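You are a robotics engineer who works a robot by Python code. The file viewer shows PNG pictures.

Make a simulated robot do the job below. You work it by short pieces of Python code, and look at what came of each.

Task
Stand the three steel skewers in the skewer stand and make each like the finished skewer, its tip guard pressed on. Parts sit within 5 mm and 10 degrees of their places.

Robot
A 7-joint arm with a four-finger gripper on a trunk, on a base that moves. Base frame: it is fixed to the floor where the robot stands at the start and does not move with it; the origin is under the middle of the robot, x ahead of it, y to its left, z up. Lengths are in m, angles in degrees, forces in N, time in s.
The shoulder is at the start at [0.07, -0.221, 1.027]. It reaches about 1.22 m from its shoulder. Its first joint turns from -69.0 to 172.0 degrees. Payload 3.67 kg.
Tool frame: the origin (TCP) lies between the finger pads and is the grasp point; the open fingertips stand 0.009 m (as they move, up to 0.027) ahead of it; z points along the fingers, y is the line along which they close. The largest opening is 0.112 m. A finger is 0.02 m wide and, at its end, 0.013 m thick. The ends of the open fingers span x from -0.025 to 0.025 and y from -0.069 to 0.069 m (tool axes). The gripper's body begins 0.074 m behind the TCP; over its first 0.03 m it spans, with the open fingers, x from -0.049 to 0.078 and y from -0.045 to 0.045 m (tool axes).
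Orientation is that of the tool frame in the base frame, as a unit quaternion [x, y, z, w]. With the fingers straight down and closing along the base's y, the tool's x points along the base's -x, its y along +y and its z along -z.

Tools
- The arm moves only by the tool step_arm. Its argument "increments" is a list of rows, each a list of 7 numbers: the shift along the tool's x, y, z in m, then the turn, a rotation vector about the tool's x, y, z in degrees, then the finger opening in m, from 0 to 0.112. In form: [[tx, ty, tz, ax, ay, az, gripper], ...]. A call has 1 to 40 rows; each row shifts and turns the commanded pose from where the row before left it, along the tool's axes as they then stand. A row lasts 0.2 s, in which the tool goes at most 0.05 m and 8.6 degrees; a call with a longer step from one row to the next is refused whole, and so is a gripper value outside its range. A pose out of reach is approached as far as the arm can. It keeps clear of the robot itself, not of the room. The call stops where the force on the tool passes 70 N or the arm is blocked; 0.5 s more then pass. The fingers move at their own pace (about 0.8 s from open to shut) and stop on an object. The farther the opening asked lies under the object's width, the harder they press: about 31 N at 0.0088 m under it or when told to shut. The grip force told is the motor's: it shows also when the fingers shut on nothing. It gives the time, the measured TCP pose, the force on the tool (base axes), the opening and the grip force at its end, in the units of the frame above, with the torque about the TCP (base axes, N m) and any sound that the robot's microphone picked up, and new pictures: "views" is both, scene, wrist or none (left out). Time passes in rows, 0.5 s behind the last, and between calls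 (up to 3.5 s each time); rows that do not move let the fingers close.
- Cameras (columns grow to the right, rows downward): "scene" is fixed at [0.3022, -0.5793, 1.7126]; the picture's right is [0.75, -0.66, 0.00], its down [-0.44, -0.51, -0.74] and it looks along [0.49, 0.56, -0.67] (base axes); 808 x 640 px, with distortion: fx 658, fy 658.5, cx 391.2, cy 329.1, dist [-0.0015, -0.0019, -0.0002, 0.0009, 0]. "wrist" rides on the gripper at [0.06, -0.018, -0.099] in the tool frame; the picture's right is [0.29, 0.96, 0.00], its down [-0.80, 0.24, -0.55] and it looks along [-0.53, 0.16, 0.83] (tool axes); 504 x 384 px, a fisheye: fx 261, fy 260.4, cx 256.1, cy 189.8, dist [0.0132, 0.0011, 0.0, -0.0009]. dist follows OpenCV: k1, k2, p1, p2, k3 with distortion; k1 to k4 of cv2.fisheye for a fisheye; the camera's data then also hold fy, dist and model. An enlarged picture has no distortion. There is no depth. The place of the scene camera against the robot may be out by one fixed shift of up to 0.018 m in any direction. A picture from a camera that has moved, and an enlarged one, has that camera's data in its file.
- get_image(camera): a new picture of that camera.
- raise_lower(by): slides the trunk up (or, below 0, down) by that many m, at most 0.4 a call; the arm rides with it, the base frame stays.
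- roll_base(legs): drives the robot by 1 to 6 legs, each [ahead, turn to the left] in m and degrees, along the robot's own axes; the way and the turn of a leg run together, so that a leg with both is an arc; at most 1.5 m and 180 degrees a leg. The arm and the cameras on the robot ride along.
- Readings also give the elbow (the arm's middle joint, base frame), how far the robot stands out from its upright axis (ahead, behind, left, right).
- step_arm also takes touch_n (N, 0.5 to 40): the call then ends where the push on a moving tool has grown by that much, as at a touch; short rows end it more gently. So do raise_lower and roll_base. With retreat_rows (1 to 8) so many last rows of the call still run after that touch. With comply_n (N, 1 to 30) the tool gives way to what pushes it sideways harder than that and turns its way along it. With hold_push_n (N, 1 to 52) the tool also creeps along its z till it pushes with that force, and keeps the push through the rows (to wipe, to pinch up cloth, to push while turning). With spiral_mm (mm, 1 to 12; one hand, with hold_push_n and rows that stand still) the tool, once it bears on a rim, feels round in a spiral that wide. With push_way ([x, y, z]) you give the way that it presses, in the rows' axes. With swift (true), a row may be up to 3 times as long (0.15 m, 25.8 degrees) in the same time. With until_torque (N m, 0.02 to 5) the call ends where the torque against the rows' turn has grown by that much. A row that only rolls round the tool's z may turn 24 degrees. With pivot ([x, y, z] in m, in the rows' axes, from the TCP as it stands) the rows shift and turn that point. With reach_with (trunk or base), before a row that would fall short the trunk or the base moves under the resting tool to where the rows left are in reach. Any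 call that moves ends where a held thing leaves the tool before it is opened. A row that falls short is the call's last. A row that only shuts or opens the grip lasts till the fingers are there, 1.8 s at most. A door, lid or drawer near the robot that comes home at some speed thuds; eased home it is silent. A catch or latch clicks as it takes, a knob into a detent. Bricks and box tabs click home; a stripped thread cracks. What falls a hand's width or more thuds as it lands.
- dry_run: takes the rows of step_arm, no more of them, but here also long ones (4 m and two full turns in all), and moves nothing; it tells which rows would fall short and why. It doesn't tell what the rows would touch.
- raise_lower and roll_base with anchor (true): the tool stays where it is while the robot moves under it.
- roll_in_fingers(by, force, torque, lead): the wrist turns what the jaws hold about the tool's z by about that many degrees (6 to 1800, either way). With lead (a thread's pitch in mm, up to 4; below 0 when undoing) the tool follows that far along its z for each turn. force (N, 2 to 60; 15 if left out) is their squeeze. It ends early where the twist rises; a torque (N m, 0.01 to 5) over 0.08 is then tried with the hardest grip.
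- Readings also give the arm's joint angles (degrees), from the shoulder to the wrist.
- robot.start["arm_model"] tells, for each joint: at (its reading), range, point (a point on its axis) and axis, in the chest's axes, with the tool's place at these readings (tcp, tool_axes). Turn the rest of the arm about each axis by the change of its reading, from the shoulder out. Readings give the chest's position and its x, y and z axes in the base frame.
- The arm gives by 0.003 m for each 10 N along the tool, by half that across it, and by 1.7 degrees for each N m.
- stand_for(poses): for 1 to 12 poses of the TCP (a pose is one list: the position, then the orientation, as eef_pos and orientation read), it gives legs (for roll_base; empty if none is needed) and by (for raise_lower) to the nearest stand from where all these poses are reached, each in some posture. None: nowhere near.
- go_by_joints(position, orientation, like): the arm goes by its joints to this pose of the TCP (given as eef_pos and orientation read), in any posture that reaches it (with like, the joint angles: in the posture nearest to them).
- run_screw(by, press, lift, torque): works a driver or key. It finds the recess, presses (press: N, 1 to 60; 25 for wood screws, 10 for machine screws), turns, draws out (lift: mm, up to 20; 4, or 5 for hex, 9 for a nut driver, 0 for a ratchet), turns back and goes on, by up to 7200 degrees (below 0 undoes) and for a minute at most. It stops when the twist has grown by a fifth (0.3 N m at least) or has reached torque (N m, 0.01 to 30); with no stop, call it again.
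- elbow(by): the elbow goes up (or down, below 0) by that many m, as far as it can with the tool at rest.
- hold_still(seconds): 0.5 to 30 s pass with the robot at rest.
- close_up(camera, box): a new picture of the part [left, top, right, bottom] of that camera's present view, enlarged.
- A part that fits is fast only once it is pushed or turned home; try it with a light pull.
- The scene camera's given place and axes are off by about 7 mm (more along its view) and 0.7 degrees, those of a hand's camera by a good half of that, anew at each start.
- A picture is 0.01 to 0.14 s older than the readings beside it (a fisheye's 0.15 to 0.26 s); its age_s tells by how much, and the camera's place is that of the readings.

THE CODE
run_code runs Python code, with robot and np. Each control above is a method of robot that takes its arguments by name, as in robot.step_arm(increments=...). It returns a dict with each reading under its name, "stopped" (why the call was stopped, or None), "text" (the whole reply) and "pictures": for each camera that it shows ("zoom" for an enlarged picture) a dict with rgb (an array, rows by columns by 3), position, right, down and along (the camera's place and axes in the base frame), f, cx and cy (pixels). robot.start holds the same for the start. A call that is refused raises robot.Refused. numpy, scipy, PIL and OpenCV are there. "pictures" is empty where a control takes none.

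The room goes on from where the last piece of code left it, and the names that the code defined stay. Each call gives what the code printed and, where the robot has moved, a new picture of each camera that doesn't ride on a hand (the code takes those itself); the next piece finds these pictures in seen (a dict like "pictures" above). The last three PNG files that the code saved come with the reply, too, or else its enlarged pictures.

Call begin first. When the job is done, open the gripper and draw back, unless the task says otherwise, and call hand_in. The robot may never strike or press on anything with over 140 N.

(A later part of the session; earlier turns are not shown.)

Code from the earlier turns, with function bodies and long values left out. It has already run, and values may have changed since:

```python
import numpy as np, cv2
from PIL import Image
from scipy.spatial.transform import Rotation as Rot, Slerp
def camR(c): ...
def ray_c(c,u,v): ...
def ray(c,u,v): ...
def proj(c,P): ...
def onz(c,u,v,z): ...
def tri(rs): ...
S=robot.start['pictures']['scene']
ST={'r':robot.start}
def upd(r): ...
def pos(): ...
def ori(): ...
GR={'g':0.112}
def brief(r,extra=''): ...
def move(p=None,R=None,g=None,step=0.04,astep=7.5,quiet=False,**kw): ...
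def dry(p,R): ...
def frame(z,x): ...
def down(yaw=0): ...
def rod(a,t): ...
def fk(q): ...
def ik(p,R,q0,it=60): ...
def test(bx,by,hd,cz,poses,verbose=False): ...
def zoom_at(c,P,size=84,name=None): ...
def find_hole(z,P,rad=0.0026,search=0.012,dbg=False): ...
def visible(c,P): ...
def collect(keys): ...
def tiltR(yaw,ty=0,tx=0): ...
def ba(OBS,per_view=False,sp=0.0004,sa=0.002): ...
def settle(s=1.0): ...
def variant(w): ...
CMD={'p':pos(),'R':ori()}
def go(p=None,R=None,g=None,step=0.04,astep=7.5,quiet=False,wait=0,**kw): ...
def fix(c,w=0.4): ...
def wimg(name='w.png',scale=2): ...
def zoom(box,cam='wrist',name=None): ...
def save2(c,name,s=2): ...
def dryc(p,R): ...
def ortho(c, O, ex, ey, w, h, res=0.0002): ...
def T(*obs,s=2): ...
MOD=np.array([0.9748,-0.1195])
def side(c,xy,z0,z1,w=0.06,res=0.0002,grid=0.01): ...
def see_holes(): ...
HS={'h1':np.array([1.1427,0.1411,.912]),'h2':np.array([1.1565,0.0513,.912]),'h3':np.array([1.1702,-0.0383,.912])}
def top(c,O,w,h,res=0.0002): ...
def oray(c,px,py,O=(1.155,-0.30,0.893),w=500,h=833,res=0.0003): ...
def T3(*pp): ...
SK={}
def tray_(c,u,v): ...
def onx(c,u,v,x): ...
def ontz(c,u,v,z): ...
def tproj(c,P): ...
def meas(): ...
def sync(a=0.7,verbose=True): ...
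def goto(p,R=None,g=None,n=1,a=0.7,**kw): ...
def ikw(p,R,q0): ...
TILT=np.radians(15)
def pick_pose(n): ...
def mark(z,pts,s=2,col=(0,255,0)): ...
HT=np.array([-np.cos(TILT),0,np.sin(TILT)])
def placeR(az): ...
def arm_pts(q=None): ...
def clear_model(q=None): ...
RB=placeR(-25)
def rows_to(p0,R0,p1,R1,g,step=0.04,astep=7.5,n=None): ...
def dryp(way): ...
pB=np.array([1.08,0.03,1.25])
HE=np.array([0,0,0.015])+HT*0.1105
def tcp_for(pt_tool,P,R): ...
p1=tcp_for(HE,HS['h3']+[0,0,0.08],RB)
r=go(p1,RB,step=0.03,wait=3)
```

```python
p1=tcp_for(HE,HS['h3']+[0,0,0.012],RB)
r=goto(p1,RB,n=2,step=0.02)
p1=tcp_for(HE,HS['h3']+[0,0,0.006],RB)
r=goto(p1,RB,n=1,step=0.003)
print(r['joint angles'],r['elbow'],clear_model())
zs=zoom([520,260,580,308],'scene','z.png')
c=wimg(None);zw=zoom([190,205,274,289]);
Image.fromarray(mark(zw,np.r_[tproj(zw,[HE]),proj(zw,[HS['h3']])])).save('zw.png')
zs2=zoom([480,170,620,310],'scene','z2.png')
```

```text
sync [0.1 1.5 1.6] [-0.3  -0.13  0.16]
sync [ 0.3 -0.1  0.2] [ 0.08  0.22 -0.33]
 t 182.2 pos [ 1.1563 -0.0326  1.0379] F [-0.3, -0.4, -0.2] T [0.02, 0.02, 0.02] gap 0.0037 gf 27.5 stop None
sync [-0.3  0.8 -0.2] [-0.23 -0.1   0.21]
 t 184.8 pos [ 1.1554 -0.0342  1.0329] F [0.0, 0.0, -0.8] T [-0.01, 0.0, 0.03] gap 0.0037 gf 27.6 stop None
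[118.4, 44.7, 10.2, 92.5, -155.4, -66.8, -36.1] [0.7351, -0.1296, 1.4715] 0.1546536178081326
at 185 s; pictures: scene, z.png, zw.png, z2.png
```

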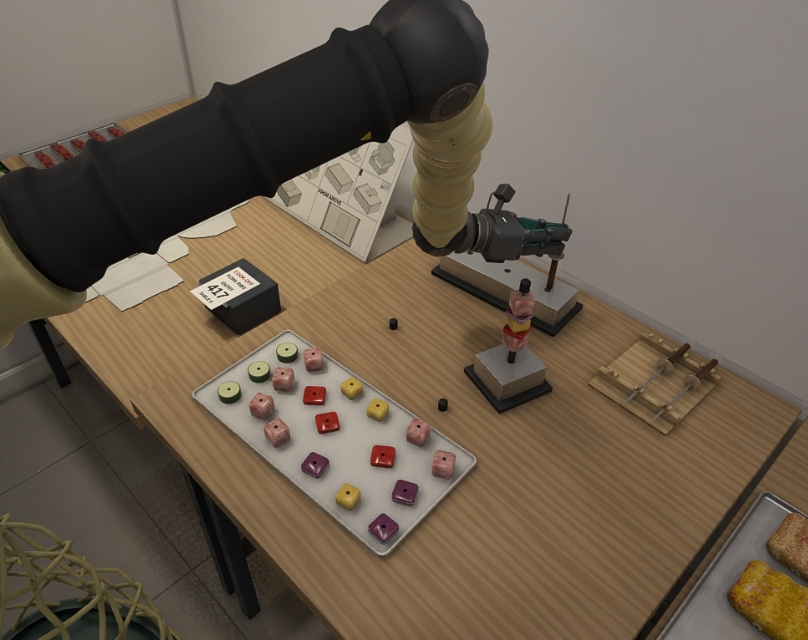

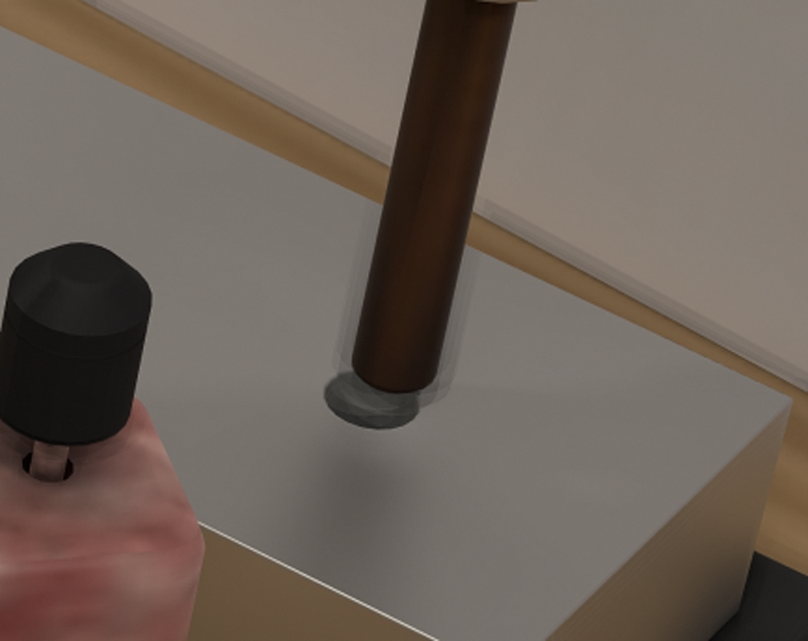

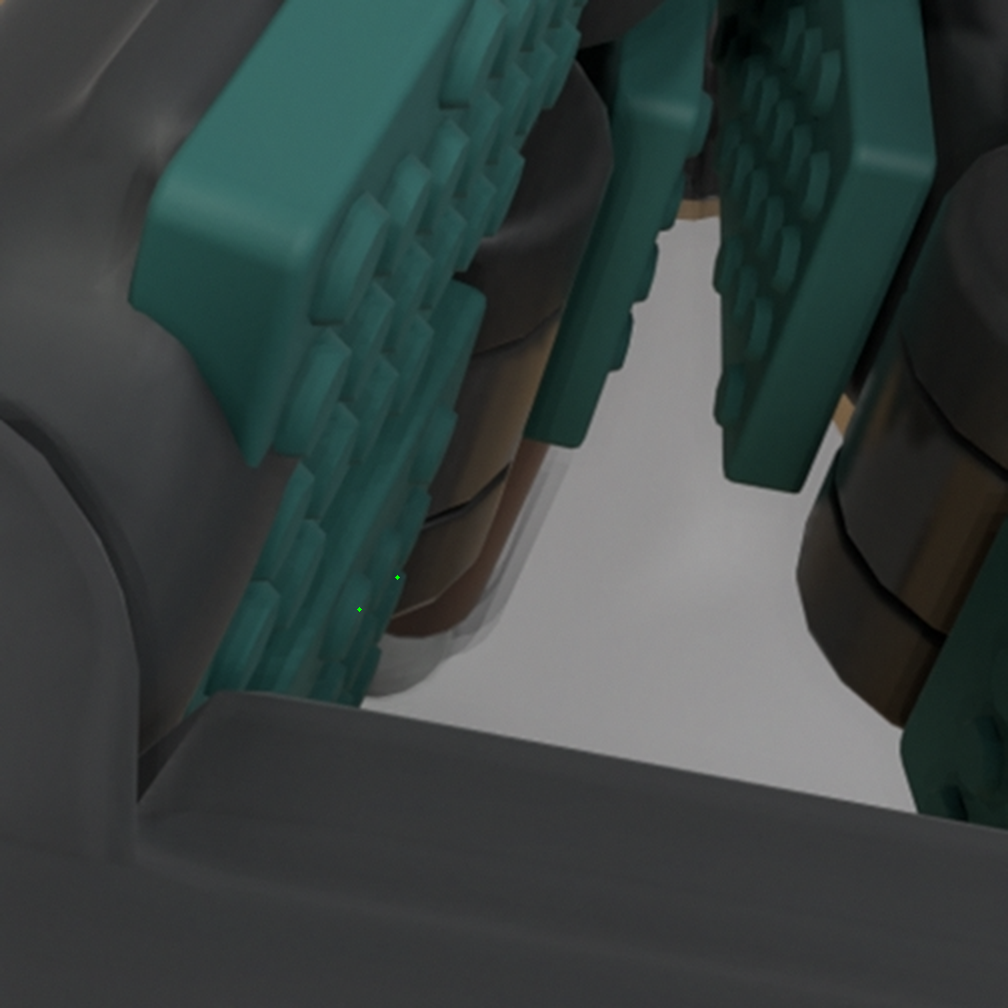

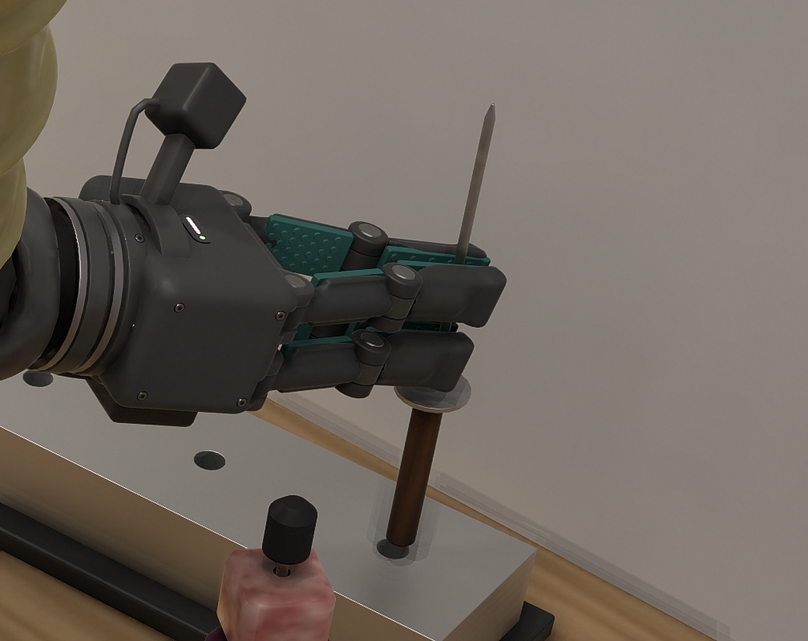

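```python
a=onz(zs,372,400,0.912);print('hole by scene',a,'offset vs hand',a-HS['h3'])
for zz in (0.917,0.918,0.919):
    b_=onz(zs,396,366,zz);print(zz,(b_-a)[:2]*1e3)
# lean seen from the scene camera
A=onz(zs2,403,536,0.918)
print(proj(zs2,[A+[0,0,s] for s in (0,0.0775,0.205)]))
# wrist: handle end rim and hole rim
th=np.linspace(0,2*np.pi,60)
e1=np.cross(HT,[0,1,0]);circ=HE+0.006*(np.outer(np.cos(th),e1)+np.outer(np.sin(th),[0,1,0]))
hc=HS['h3']+0.00665*np.c_[np.cos(th),np.sin(th),0*th]
im=mark(zw,tproj(zw,circ));
for u,v in proj(zw,hc): cv2.circle(im,(int(u*2+.5),int(v*2+.5)),1,(255,0,0),-1)
Image.fromarray(im[400:800,200:600]).resize((800,800)).save('zw.png')
```

```text
hole by scene [ 1.1793 -0.0345  0.912 ] offset vs hand [0.0091 0.0038 0.    ]
0.917 [ 3.2555 -0.733 ]
0.918 [ 2.149  -1.4168]
0.919 [ 1.0424 -2.1006]
[[402.9873 536.1252]
 [434.2969 385.6446]
 [492.1236 107.7173]]
at 185 s; pictures: zw.png
```

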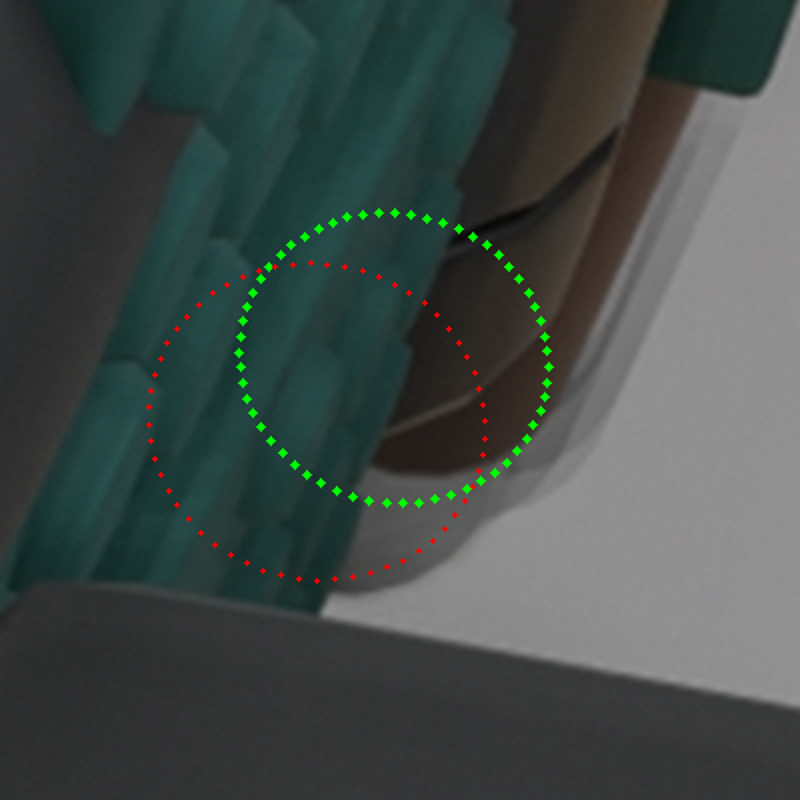

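```python
p1=CMD['p']+[-0.0022,0.0013,-0.004]
r=go(p1,step=0.003,wait=5,touch_n=3)
zs=zoom([525,270,575,310],'scene','z.png')
zw=zoom([195,235,255,295]);save2(zw,'zw.png')
```

```text
e [ 0.5 -1.3 -0.4] [-0.2 -0.1  0.2] t 186.4 pos [ 1.1554 -0.0322  1.028 ] F [-0.5, 0.4, 0.7] T [-0.02, -0.02, -0.02] gap 0.0037 gf 27.9 stop None
at 186 s; pictures: scene, z.png, zw.png
```

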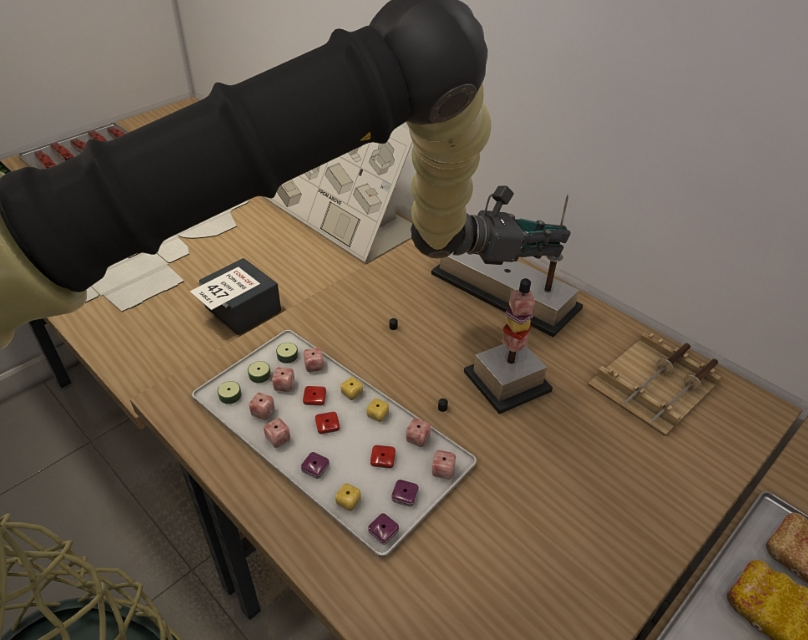

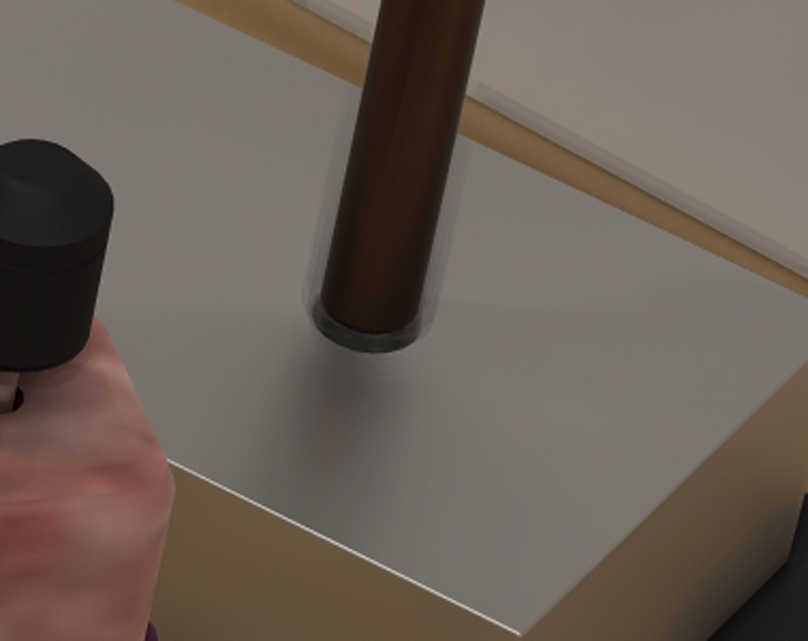

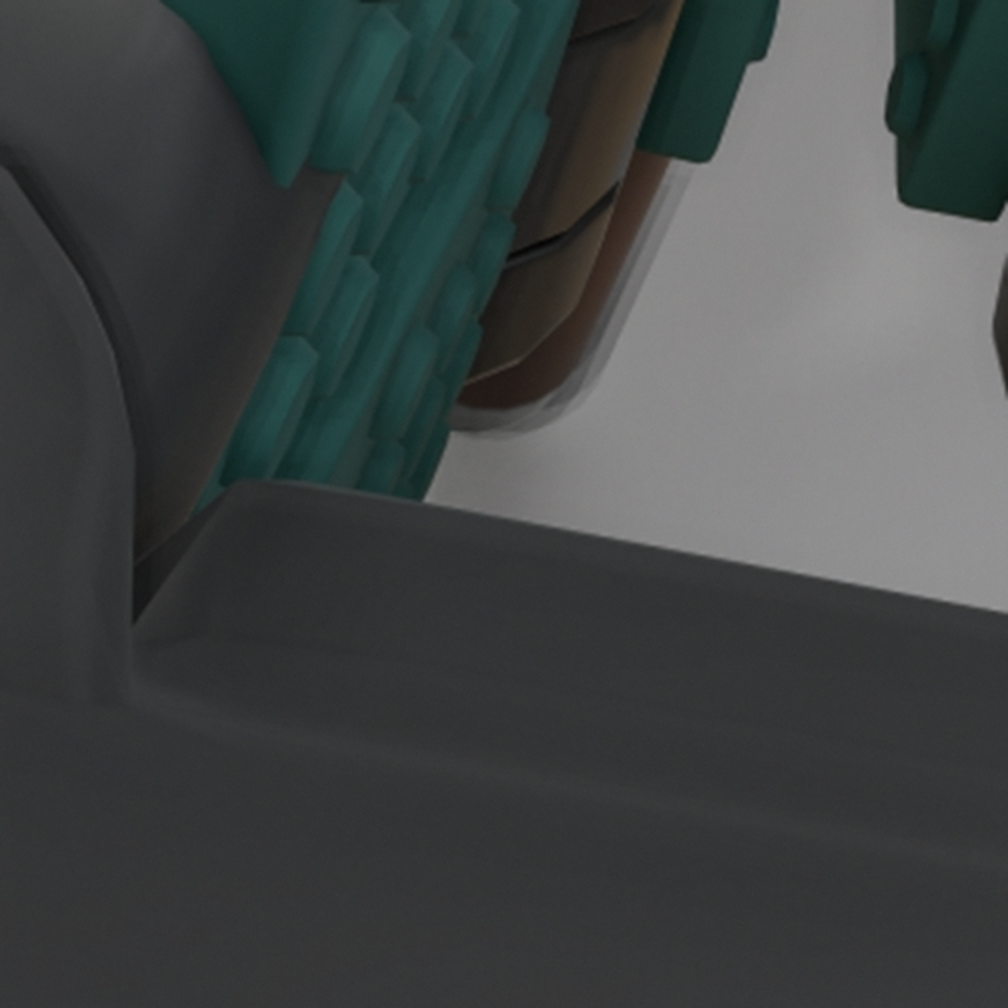

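```python
p1=CMD['p'].copy()
r=go(p1+[0,0,-0.008],step=0.001,touch_n=4,wait=2)
if not r['stopped']:
    r=go(p1+[0,0,-0.046],step=0.002,touch_n=5,wait=2)
print((p1-pos())*1e3, r['text'])
zs2=zoom([480,170,620,310],'scene','z2.png')
```

```text
e [ 0.  -0.6 -1. ] [ 0.1  0.  -0.2] t 189.0 pos [ 1.1549 -0.0315  1.0194] F [1.5, -0.5, -0.3] T [0.03, -0.08, 0.03] gap 0.0037 gf 27.8 stop None
e [-0.3  0.6  5. ] [ 0.2  0.1 -0.2] t 193.5 pos [ 1.1546 -0.0303  0.9874] F [-0.1, -0.7, 0.0] T [-0.04, 0.01, -0.03] gap 0.0037 gf 27.7 stop stopped in row 20: the force on the tool changed by as much as was asked; the commanded pose now lies on the row's line, as far along as the tool got
[ 0.2686 -0.5767 40.9823] time_s: 193.5
eef_pos: [1.1546, -0.0303, 0.9874]
orientation: [0.775, -0.174, 0.593, 0.132]
wrist_force: [-0.1, -0.7, 0.0]
ft_torque: [-0.04, 0.01, -0.03]
finger_gap: 0.0037
grip_force: 27.7
joint angles: [112.9, 43.5, 11.6, 89.7, -155.7, -66.9, -32.9]
elbow: [0.7507, -0.1105, 1.444]
joints allow a turn about the tool's z of: [220.0, -250.0]
trunk travel left (down, up): [-0.775, 0.065]
robot x, y, heading: [0.0845, 0.1684, 29.8]
stands out: [0.858, 0.28, 0.3, 0.742]
chest position: [0.0849, 0.1688, 1.326]
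chest axes: [[0.8671, 0.4981, -0.0002], [-0.4981, 0.8671, 0.0007], [0.0005, -0.0005, 1.0]]
stopped in row 20: the force on the tool changed by as much as was asked; the commanded pose now lies on the row's line, as far along as the tool got
at 194 s; pictures: scene, z2.png
```

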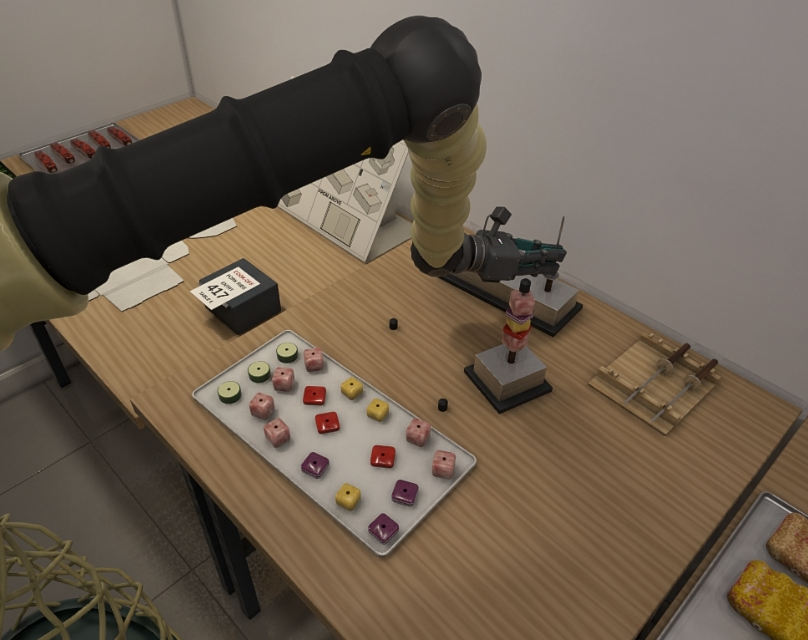

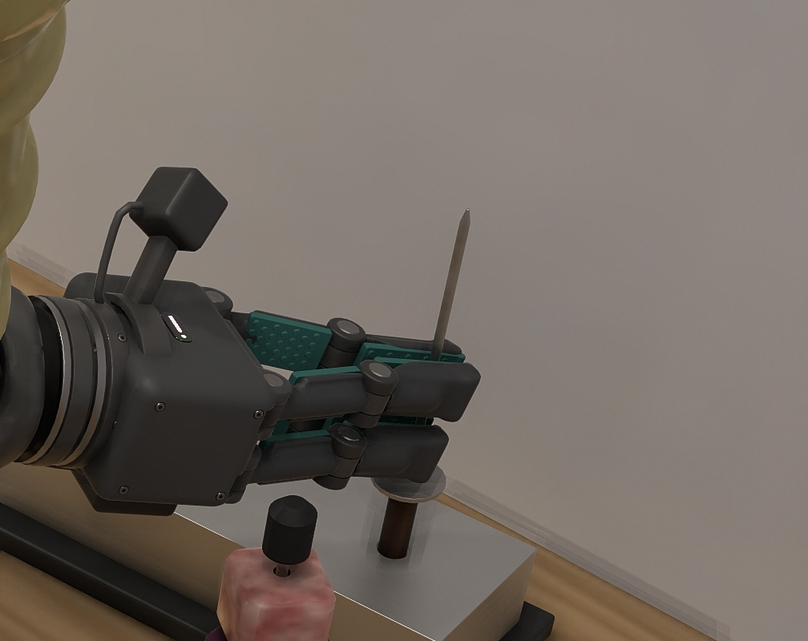

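```python
p2=CMD['p'].copy()
r=go(p2+[0,0,-0.002],step=0.001,wait=4)
r=go(p2,step=0.001,wait=2)
r=go(g=0.03,wait=4)
zt=CMD['R'].apply([0,0,1])
r=go(p2-zt*0.06,step=0.01,wait=3)
c=wimg()
r=go(p2-zt*0.06+[-0.02,0.02,0.24],wait=2)
zs2=zoom([480,170,620,310],'scene','z2.png')
```

```text
e [-0.4  0.2  1.9] [-0.  -0.2 -0. ] t 195.1 pos [ 1.1542 -0.0301  0.9873] F [1.5, 0.1, 5.9] T [-0.03, -0.15, -0.01] gap 0.0037 gf 28.0 stop None
e [-0.5  0.  -0.1] [-0.  -0.3 -0.1] t 196.2 pos [ 1.1541 -0.0303  0.9873] F [2.1, 0.7, 2.3] T [0.01, -0.19, 0.01] gap 0.0037 gf 27.1 stop None
e [-1.  -1.3 -1.4] [-0.  -0.3 -0.1] t 197.6 pos [ 1.1536 -0.0316  0.986 ] F [0.5, -0.3, 0.5] T [0.03, -0.01, 0.0] gap 0.03 gf 0.1 stop None
e [-1.7 -2.1 -1.3] [-0.  -0.3 -0.1] t 199.7 pos [ 1.1005 -0.0077  1.0018] F [0.8, 0.4, -0.7] T [0.0, 0.01, -0.01] gap 0.03 gf 0.0 stop None
e [-1.7 -1.2 -0.1] [-0.  -0.3 -0.1] t 202.2 pos [1.0805 0.0132 1.243 ] F [0.3, 0.4, 0.4] T [0.02, -0.01, 0.02] gap 0.03 gf 0.1 stop None
at 202 s; pictures: scene, w.png, z2.png
```

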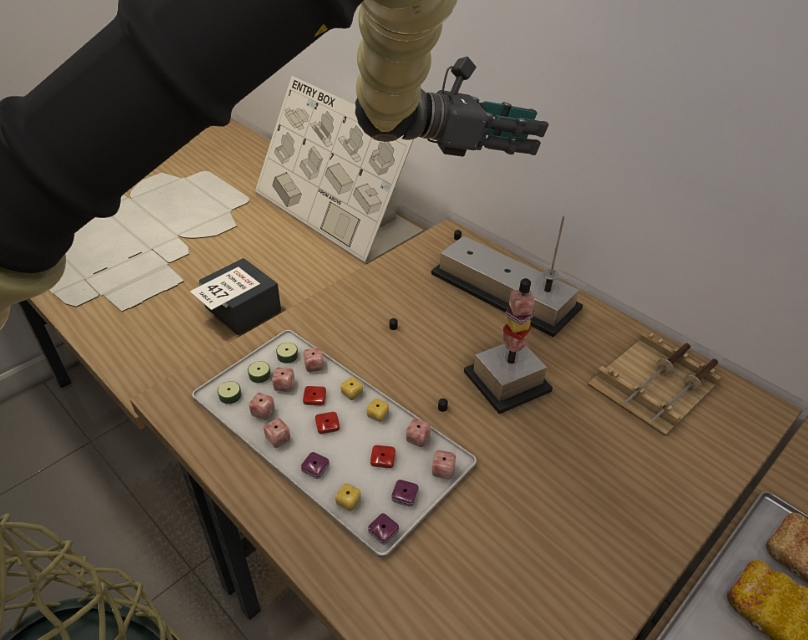

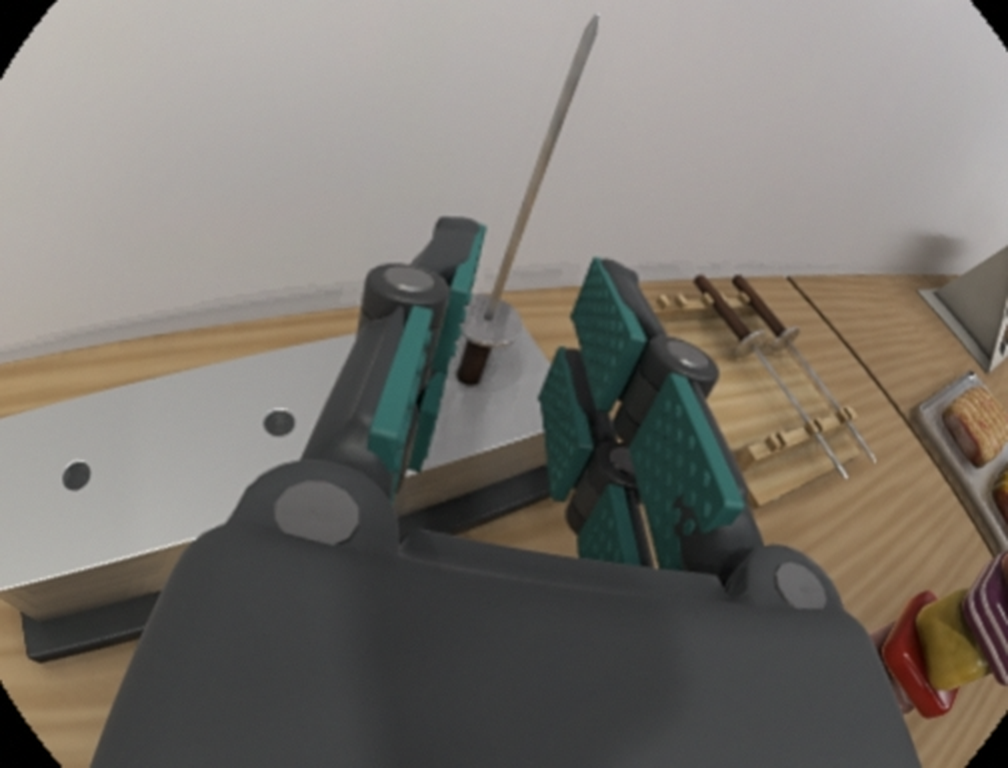

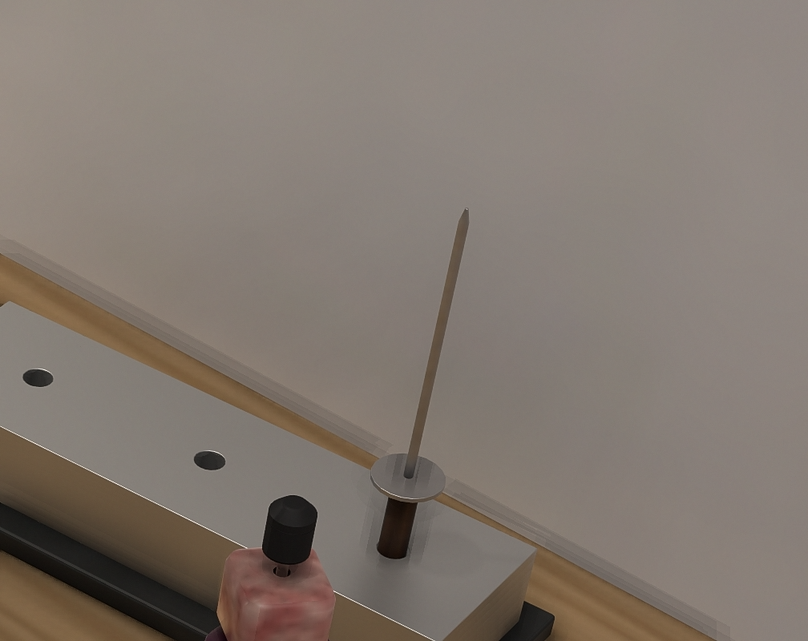

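```python
def approach_skewer(n):
    p,R,h=pick_pose(n)
    go([1.02,0.0,1.25],R,g=0.022,astep=6,quiet=True)
    r=go([1.12,p[1],1.2],R,quiet=True)
    r=go(p+[0,0,0.08],R,quiet=True,wait=3)
    r=goto(p+[0,0,0.03],R,n=2,step=0.02);print(r['joint angles'],r['elbow'])
    z=zoom([200,50,330,180])
    Image.fromarray(mark(z,proj(z,np.linspace(*SK[n],14)))).save('z.png')
    return p,R,h
p,R,h=approach_skewer('s2')
```

```text
sync [ 1.1 -2.5  0. ] [0.1  0.08 0.5 ]
sync [-0.1 -0.6 -0.6] [-0.06 -0.04 -0.1 ]
 t 220.2 pos [ 1.1533 -0.2876  0.9302] F [0.0, -0.6, 0.4] T [-0.02, -0.04, -0.04] gap 0.022 gf 0.1 stop None
[116.0, 72.6, 31.4, 66.2, -74.1, -48.2, 15.9] [0.6459, -0.3303, 1.3746]
at 220 s; pictures: scene, z.png
```

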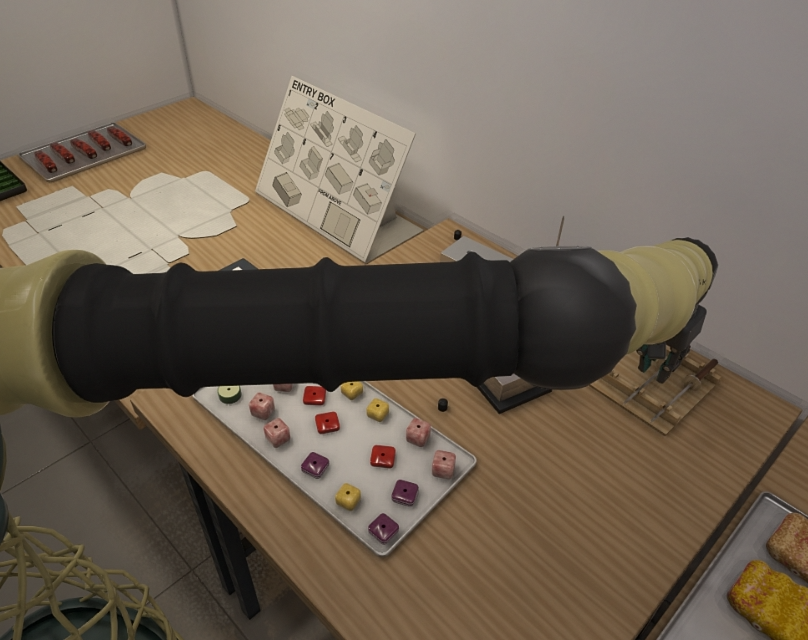

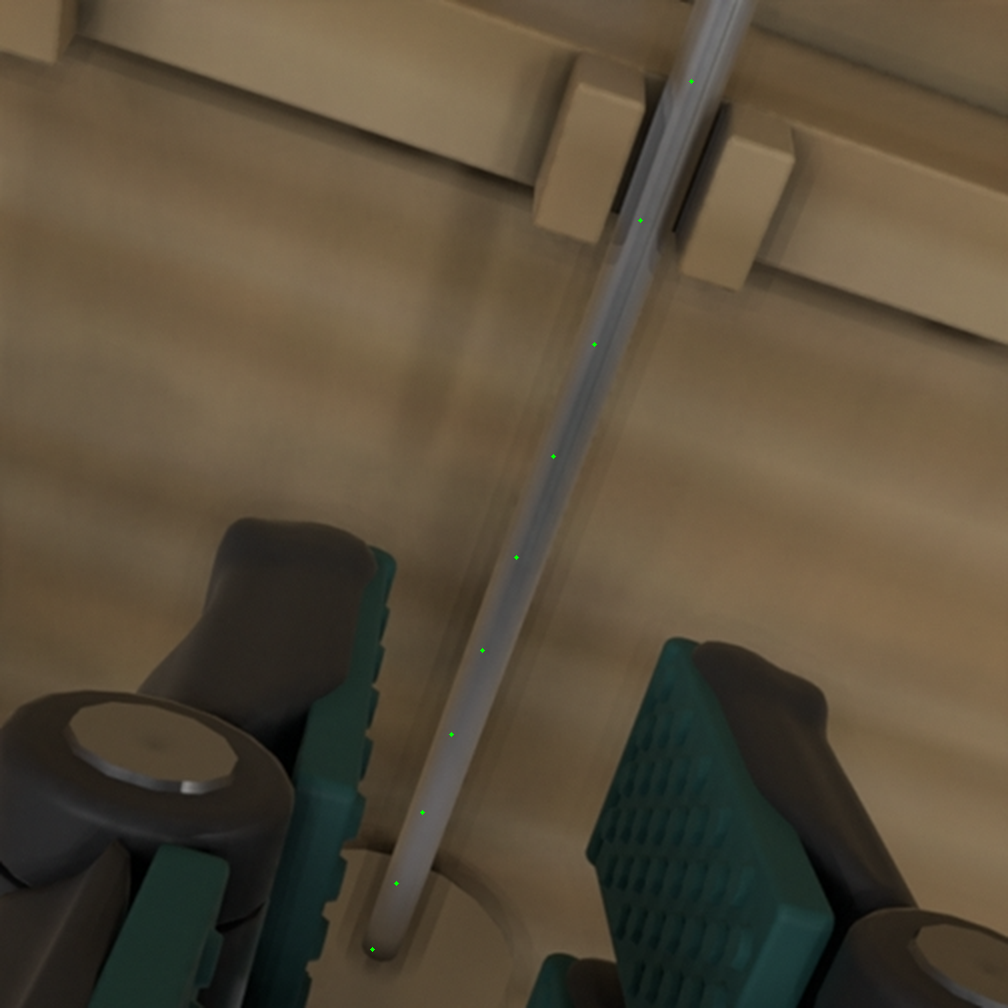

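```python
def grab_skewer(p,R):
    r=go(p,R,step=0.006,touch_n=4,wait=2); assert not r['stopped']
    go(g=0.008,wait=2,quiet=True); r=go(g=0.0,wait=5)
    assert 0.002<r['finger_gap']<0.005
    r=go(p+[0,0,0.03],step=0.006,quiet=True); assert not r['stopped']
    r=go([1.12,p[1],1.2],quiet=True);r=go([1.02,0.0,1.25],quiet=True)
    r=go(pB,RB,astep=6,wait=5);print(r['joint angles'],r['elbow'])
HE=np.array([0,0,0.0173])+HT*0.1105
def hover_hole(k):
    settle(1);sync()
    go(tcp_for(HE,HS[k]+[0,0,0.19],RB),RB,step=0.03,quiet=True)
    r=goto(tcp_for(HE,HS[k]+[0,0,0.012],RB),RB,n=2,step=0.02)
    r=goto(tcp_for(HE,HS[k]+[0,0,0.004],RB),RB,n=1,step=0.003);print(r['joint angles'],clear_model())
    return look_hole(k)
def look_hole(k):
    u,v=proj(S,HS[k]+[0.0091,0.0038,0])[0]
    zs=zoom([u-25,v-20,u+25,v+20],'scene','z.png')
    zw=zoom([195,235,255,295]);save2(zw,'zw.png');return zs,zw
grab_skewer(p+[0,0.0014,0],R)
zs,zw=hover_hole('h2')
```

```text
e [-0.3 -0.2  0. ] [-0.1  0.2  0. ] t 222.0 pos [ 1.1529 -0.2859  0.9011] F [-0.1, 0.8, 1.4] T [0.0, -0.03, -0.01] gap 0.022 gf 0.1 stop None
e [ 0.3  0.8 -0.7] [ 0.3 -0.1  0.3] t 224.6 pos [ 1.1535 -0.2849  0.9004] F [0.4, -0.2, 0.0] T [-0.03, -0.01, -0.02] gap 0.0042 gf 28.3 stop None
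e [-0.9  2.1 -0.7] [ 0.1  0.2 -0.1] t 239.7 pos [1.0791 0.0321 1.2493] F [-0.2, -0.6, -0.1] T [0.0, 0.03, 0.01] gap 0.0042 gf 27.8 stop None
[145.0, 38.9, 4.6, 109.3, -140.6, -70.5, -46.7] [0.6468, -0.1363, 1.6349]
sync [-0.5  2.3 -1.1] [ 0.07  0.14 -0.28]
sync [ 0.8 -0.2 -0.1] [-0.2  -0.21  0.2 ]
sync [ 0.9 -0.3 -0.1] [-0.2 -0.2  0.2]
 t 247.8 pos [1.1412 0.0587 1.0386] F [-0.5, -0.6, -0.4] T [0.01, 0.0, -0.02] gap 0.0042 gf 27.8 stop None
sync [ 0.1 -0.2 -0.3] [ 0.16  0.27 -0.35]
 t 250.4 pos [1.1399 0.0583 1.0319] F [0.6, -0.2, -0.4] T [-0.02, 0.01, -0.02] gap 0.0042 gf 28.0 stop None
[116.7, 35.7, 11.5, 93.2, -147.6, -70.0, -33.9] 0.230147163688788
at 250 s; pictures: scene, z.png, zw.png
```

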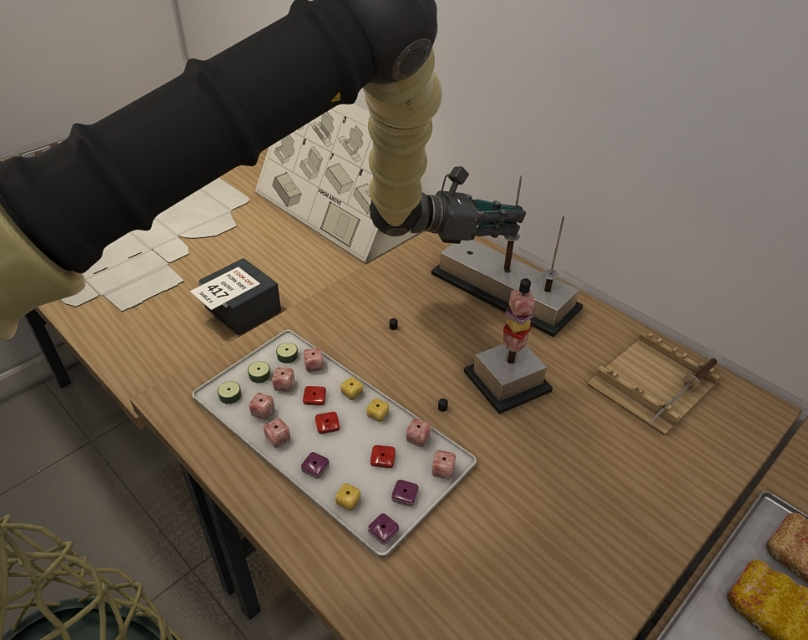

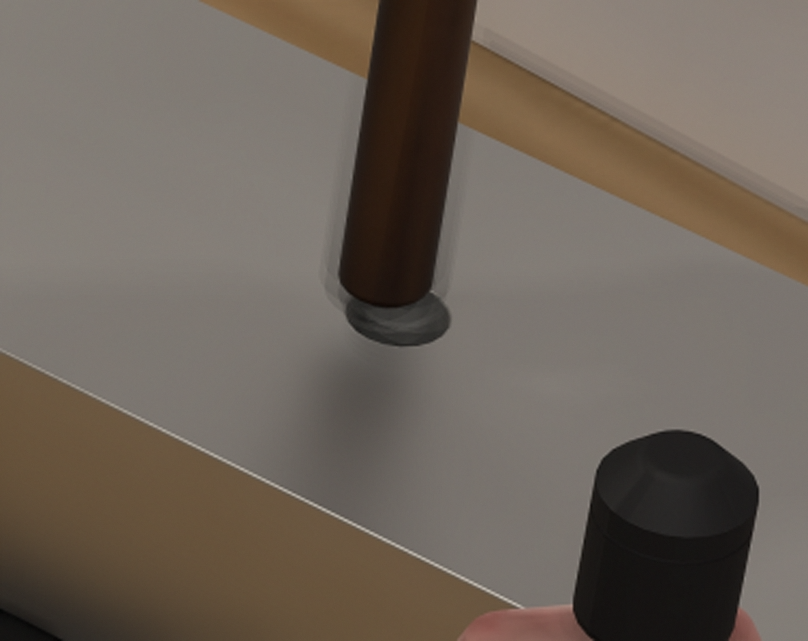

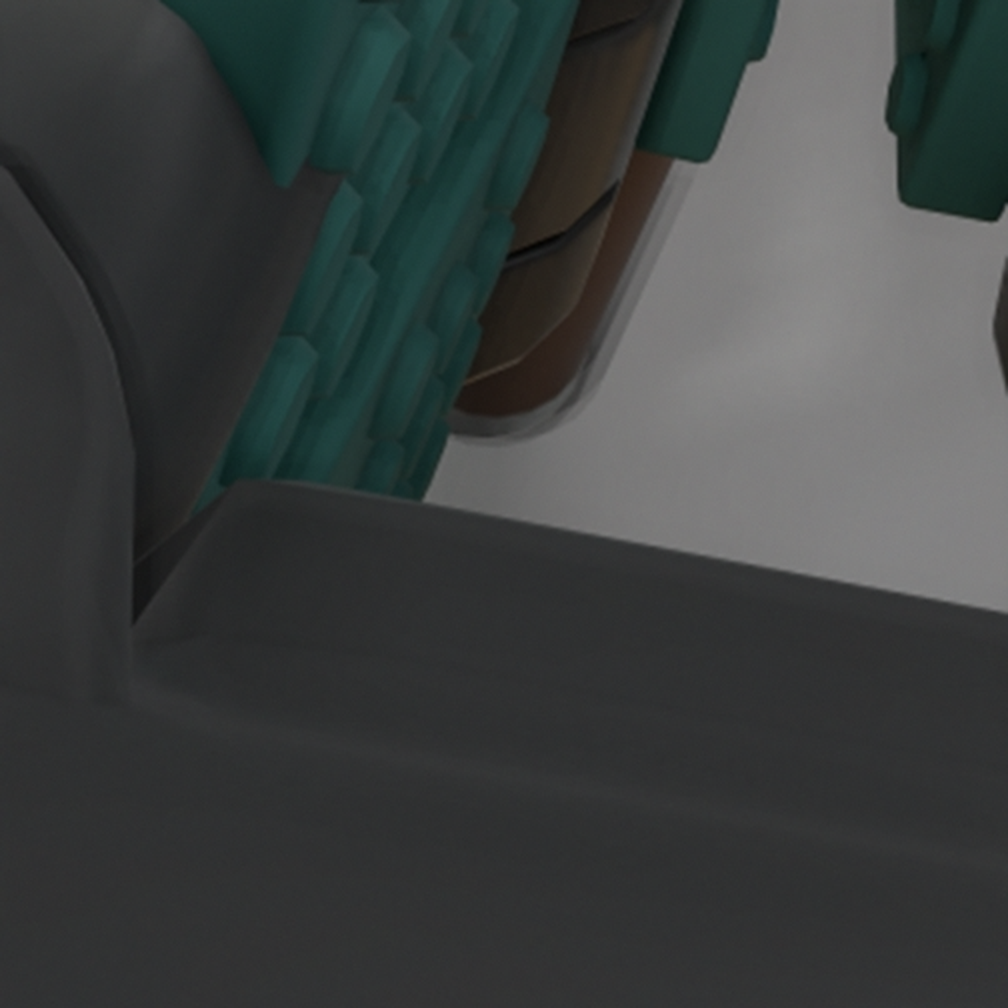

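```python
def off(zs,hole,hand,zs_=(0.002,0.004,0.006,0.008)):
    a=onz(zs,*hole,0.912)
    for zz in zs_: print(zz,(onz(zs,*hand,0.912+zz)-a)[:2]*1e3)
off(zs,(399,315),(386,279))
```

```text
0.002 [2.3907 4.6609]
0.004 [0.2174 3.056 ]
0.006 [-1.956   1.4511]
0.008 [-4.1293 -0.1538]
at 250 s; pictures: none, as the robot has not moved
```

```python
r=go(CMD['p']+[0.0019,-0.0012,-0.004],step=0.003,wait=5,touch_n=3)
zs,zw=look_hole('h2')
```

```text
e [-2.6 -0.3 -0.3] [-0.2 -0.2  0.1] t 252.0 pos [1.1407 0.0569 1.0267] F [0.3, 0.5, 0.5] T [0.02, 0.01, 0.01] gap 0.0042 gf 28.1 stop None
at 252 s; pictures: scene, z.png, zw.png
```

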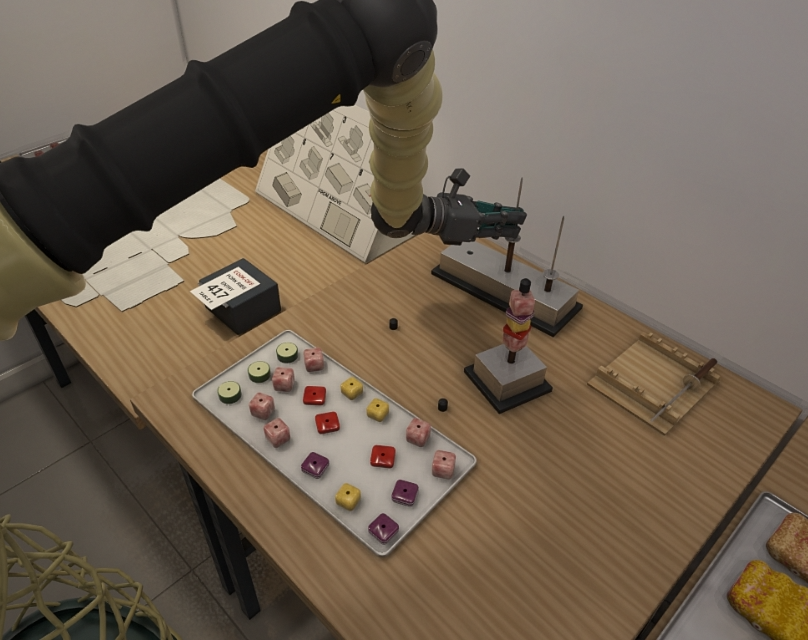

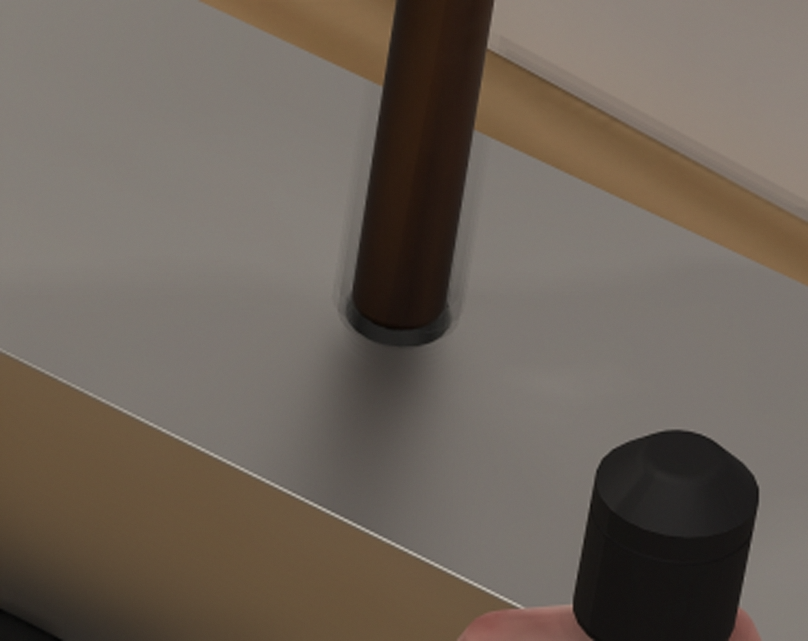

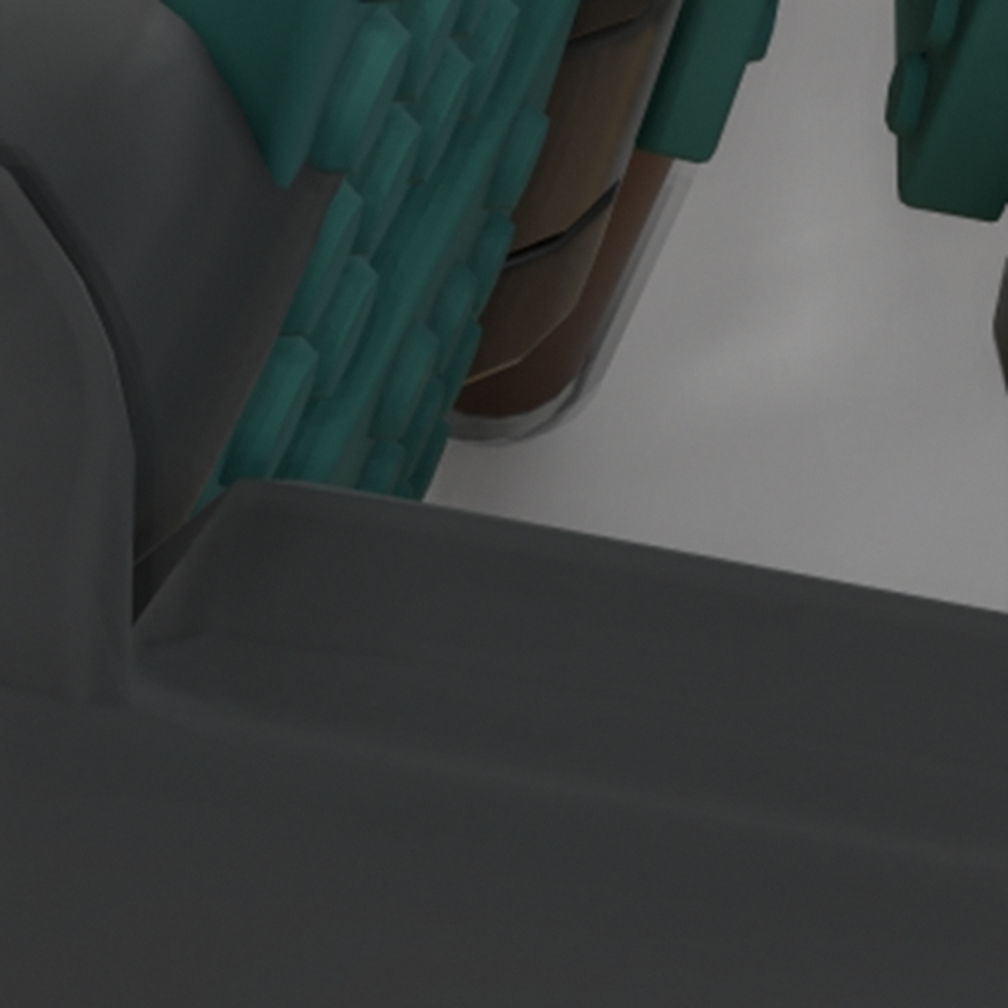

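```python
def insert_skewer():
    p1=CMD['p'].copy()
    r=go(p1+[0,0,-0.008],step=0.001,touch_n=4,wait=2)
    if not r['stopped']: r=go(p1+[0,0,-0.046],step=0.002,touch_n=5,wait=2)
    d=p1[2]-pos()[2];print('depth',d); assert d>0.038
    p2=CMD['p'].copy()
    r=go(p2+[0,0,-0.002],step=0.001,wait=4)
    r=go(p2,step=0.001,wait=2,quiet=True)
    r=go(g=0.03,wait=4,quiet=True)
    zt=CMD['R'].apply([0,0,1])
    r=go(p2-zt*0.06,step=0.01,wait=1,quiet=True)
    r=go(p2-zt*0.06+[-0.02,0.0,0.24],wait=2)
insert_skewer()
p,R,h=approach_skewer('s3')
```

```text
e [-2.4 -1.   0.6] [-0.2 -0.2  0.2] t 254.4 pos [1.1409 0.0562 1.0196] F [0.3, -0.2, -0.6] T [0.0, 0.03, -0.01] gap 0.0042 gf 28.4 stop None
e [-1.3  0.7  5.4] [-0.2 -0.2  0.1] t 259.0 pos [1.142  0.0579 0.9864] F [-0.1, 0.8, 3.8] T [-0.06, 0.02, -0.02] gap 0.0042 gf 27.8 stop stopped in row 20: the force on the tool changed by as much as was asked; the commanded pose now lies on the row's line, as far along as the tool got
depth 0.04057756948027358
e [-0.2  0.1  2. ] [-0.  -0.1  0. ] t 260.4 pos [1.1418 0.058  0.9864] F [-1.1, 0.5, 6.4] T [-0.06, 0.0, 0.01] gap 0.0042 gf 27.7 stop None
e [ 2.1 -2.7 -2. ] [0.1 0.2 0.1] t 267.3 pos [1.0715 0.0796 1.2396] F [0.4, -0.3, -0.6] T [-0.01, -0.02, -0.02] gap 0.0299 gf 0.1 stop None
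sync [-0.4 -0.2 -1.9] [0.5  0.72 0.17]
sync [0.1 0.6 0. ] [ 0.3  -0.06  0.16]
 t 286.6 pos [ 1.1539 -0.3372  0.9309] F [-0.2, 0.4, 1.1] T [0.0, 0.01, 0.02] gap 0.0217 gf 0.0 stop None
[120.3, 74.0, 26.9, 63.8, -71.0, -48.7, 10.2] [0.6369, -0.3418, 1.3689]
at 287 s; pictures: scene, z.png
```

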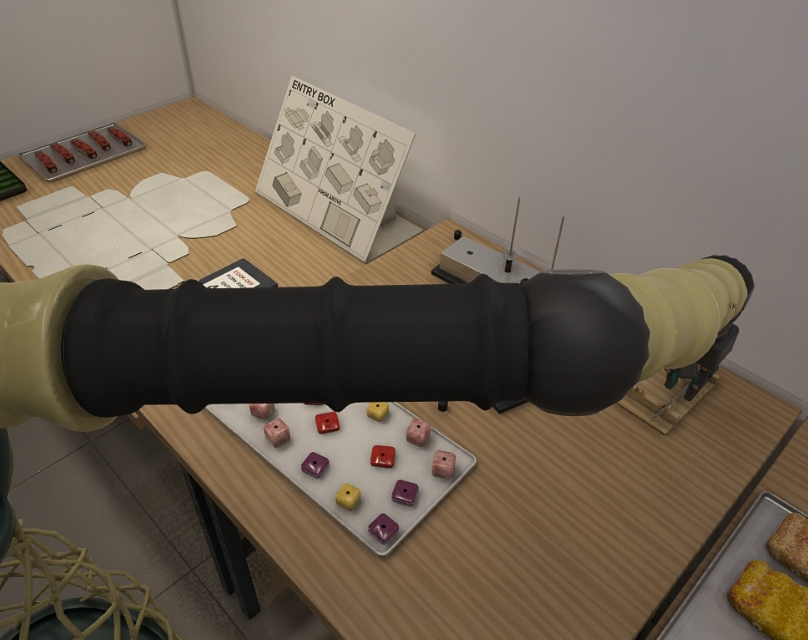

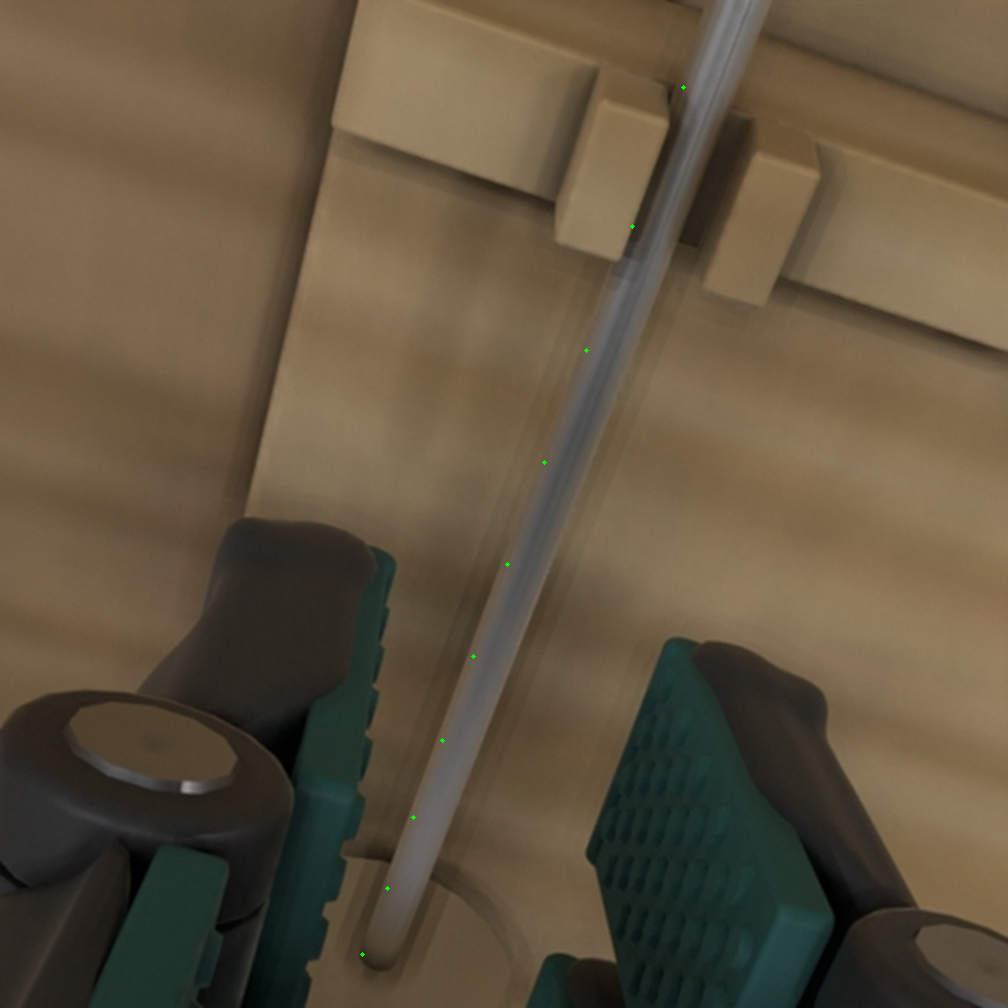

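```python
grab_skewer(p+[0,0.002,0],R)
HE=np.array([0,0,0.016])+HT*0.1100
zs,zw=hover_hole('h1')
```

```text
e [-0.6  0.2 -1.4] [-0.1  0.1  0.1] t 288.4 pos [ 1.154  -0.3349  0.8997] F [0.8, 0.1, -1.1] T [0.01, -0.04, 0.0] gap 0.0217 gf 0.0 stop None
e [ 0.7 -1.3 -0.1] [ 0.  -0.2  0. ] t 291.8 pos [ 1.1553 -0.3364  0.901 ] F [0.8, -0.3, 1.7] T [0.02, -0.2, 0.0] gap 0.0038 gf 27.8 stop None
e [-0.3  1.  -3.8] [-0.4 -0.3 -0.4] t 307.3 pos [1.0797 0.031  1.2462] F [0.3, 1.3, -0.4] T [-0.02, 0.02, -0.03] gap 0.0038 gf 27.8 stop None
[144.3, 34.6, 1.2, 109.2, -139.8, -68.4, -42.2] [0.6447, -0.1044, 1.6528]
sync [-0.4  2.  -2.7] [-0.45 -0.31 -0.43]
sync [ 0.4  0.7 -1. ] [-0.07  0.07 -0.14]
sync [ 0.1  0.6 -0.4] [-0.07  0.05 -0.13]
 t 315.8 pos [1.1276 0.1481 1.0384] F [-0.2, -0.8, 0.7] T [0.02, -0.01, -0.01] gap 0.0038 gf 27.6 stop None
sync [-0.2  0.7  0.9] [-0.08  0.08 -0.15]
 t 318.4 pos [1.1284 0.1471 1.0289] F [0.4, 0.1, -0.2] T [0.02, 0.01, 0.03] gap 0.0038 gf 27.7 stop None
[114.4, 26.0, 11.9, 91.2, -139.5, -70.5, -31.2] 0.30928681008278236
at 318 s; pictures: scene, z.png, zw.png
```

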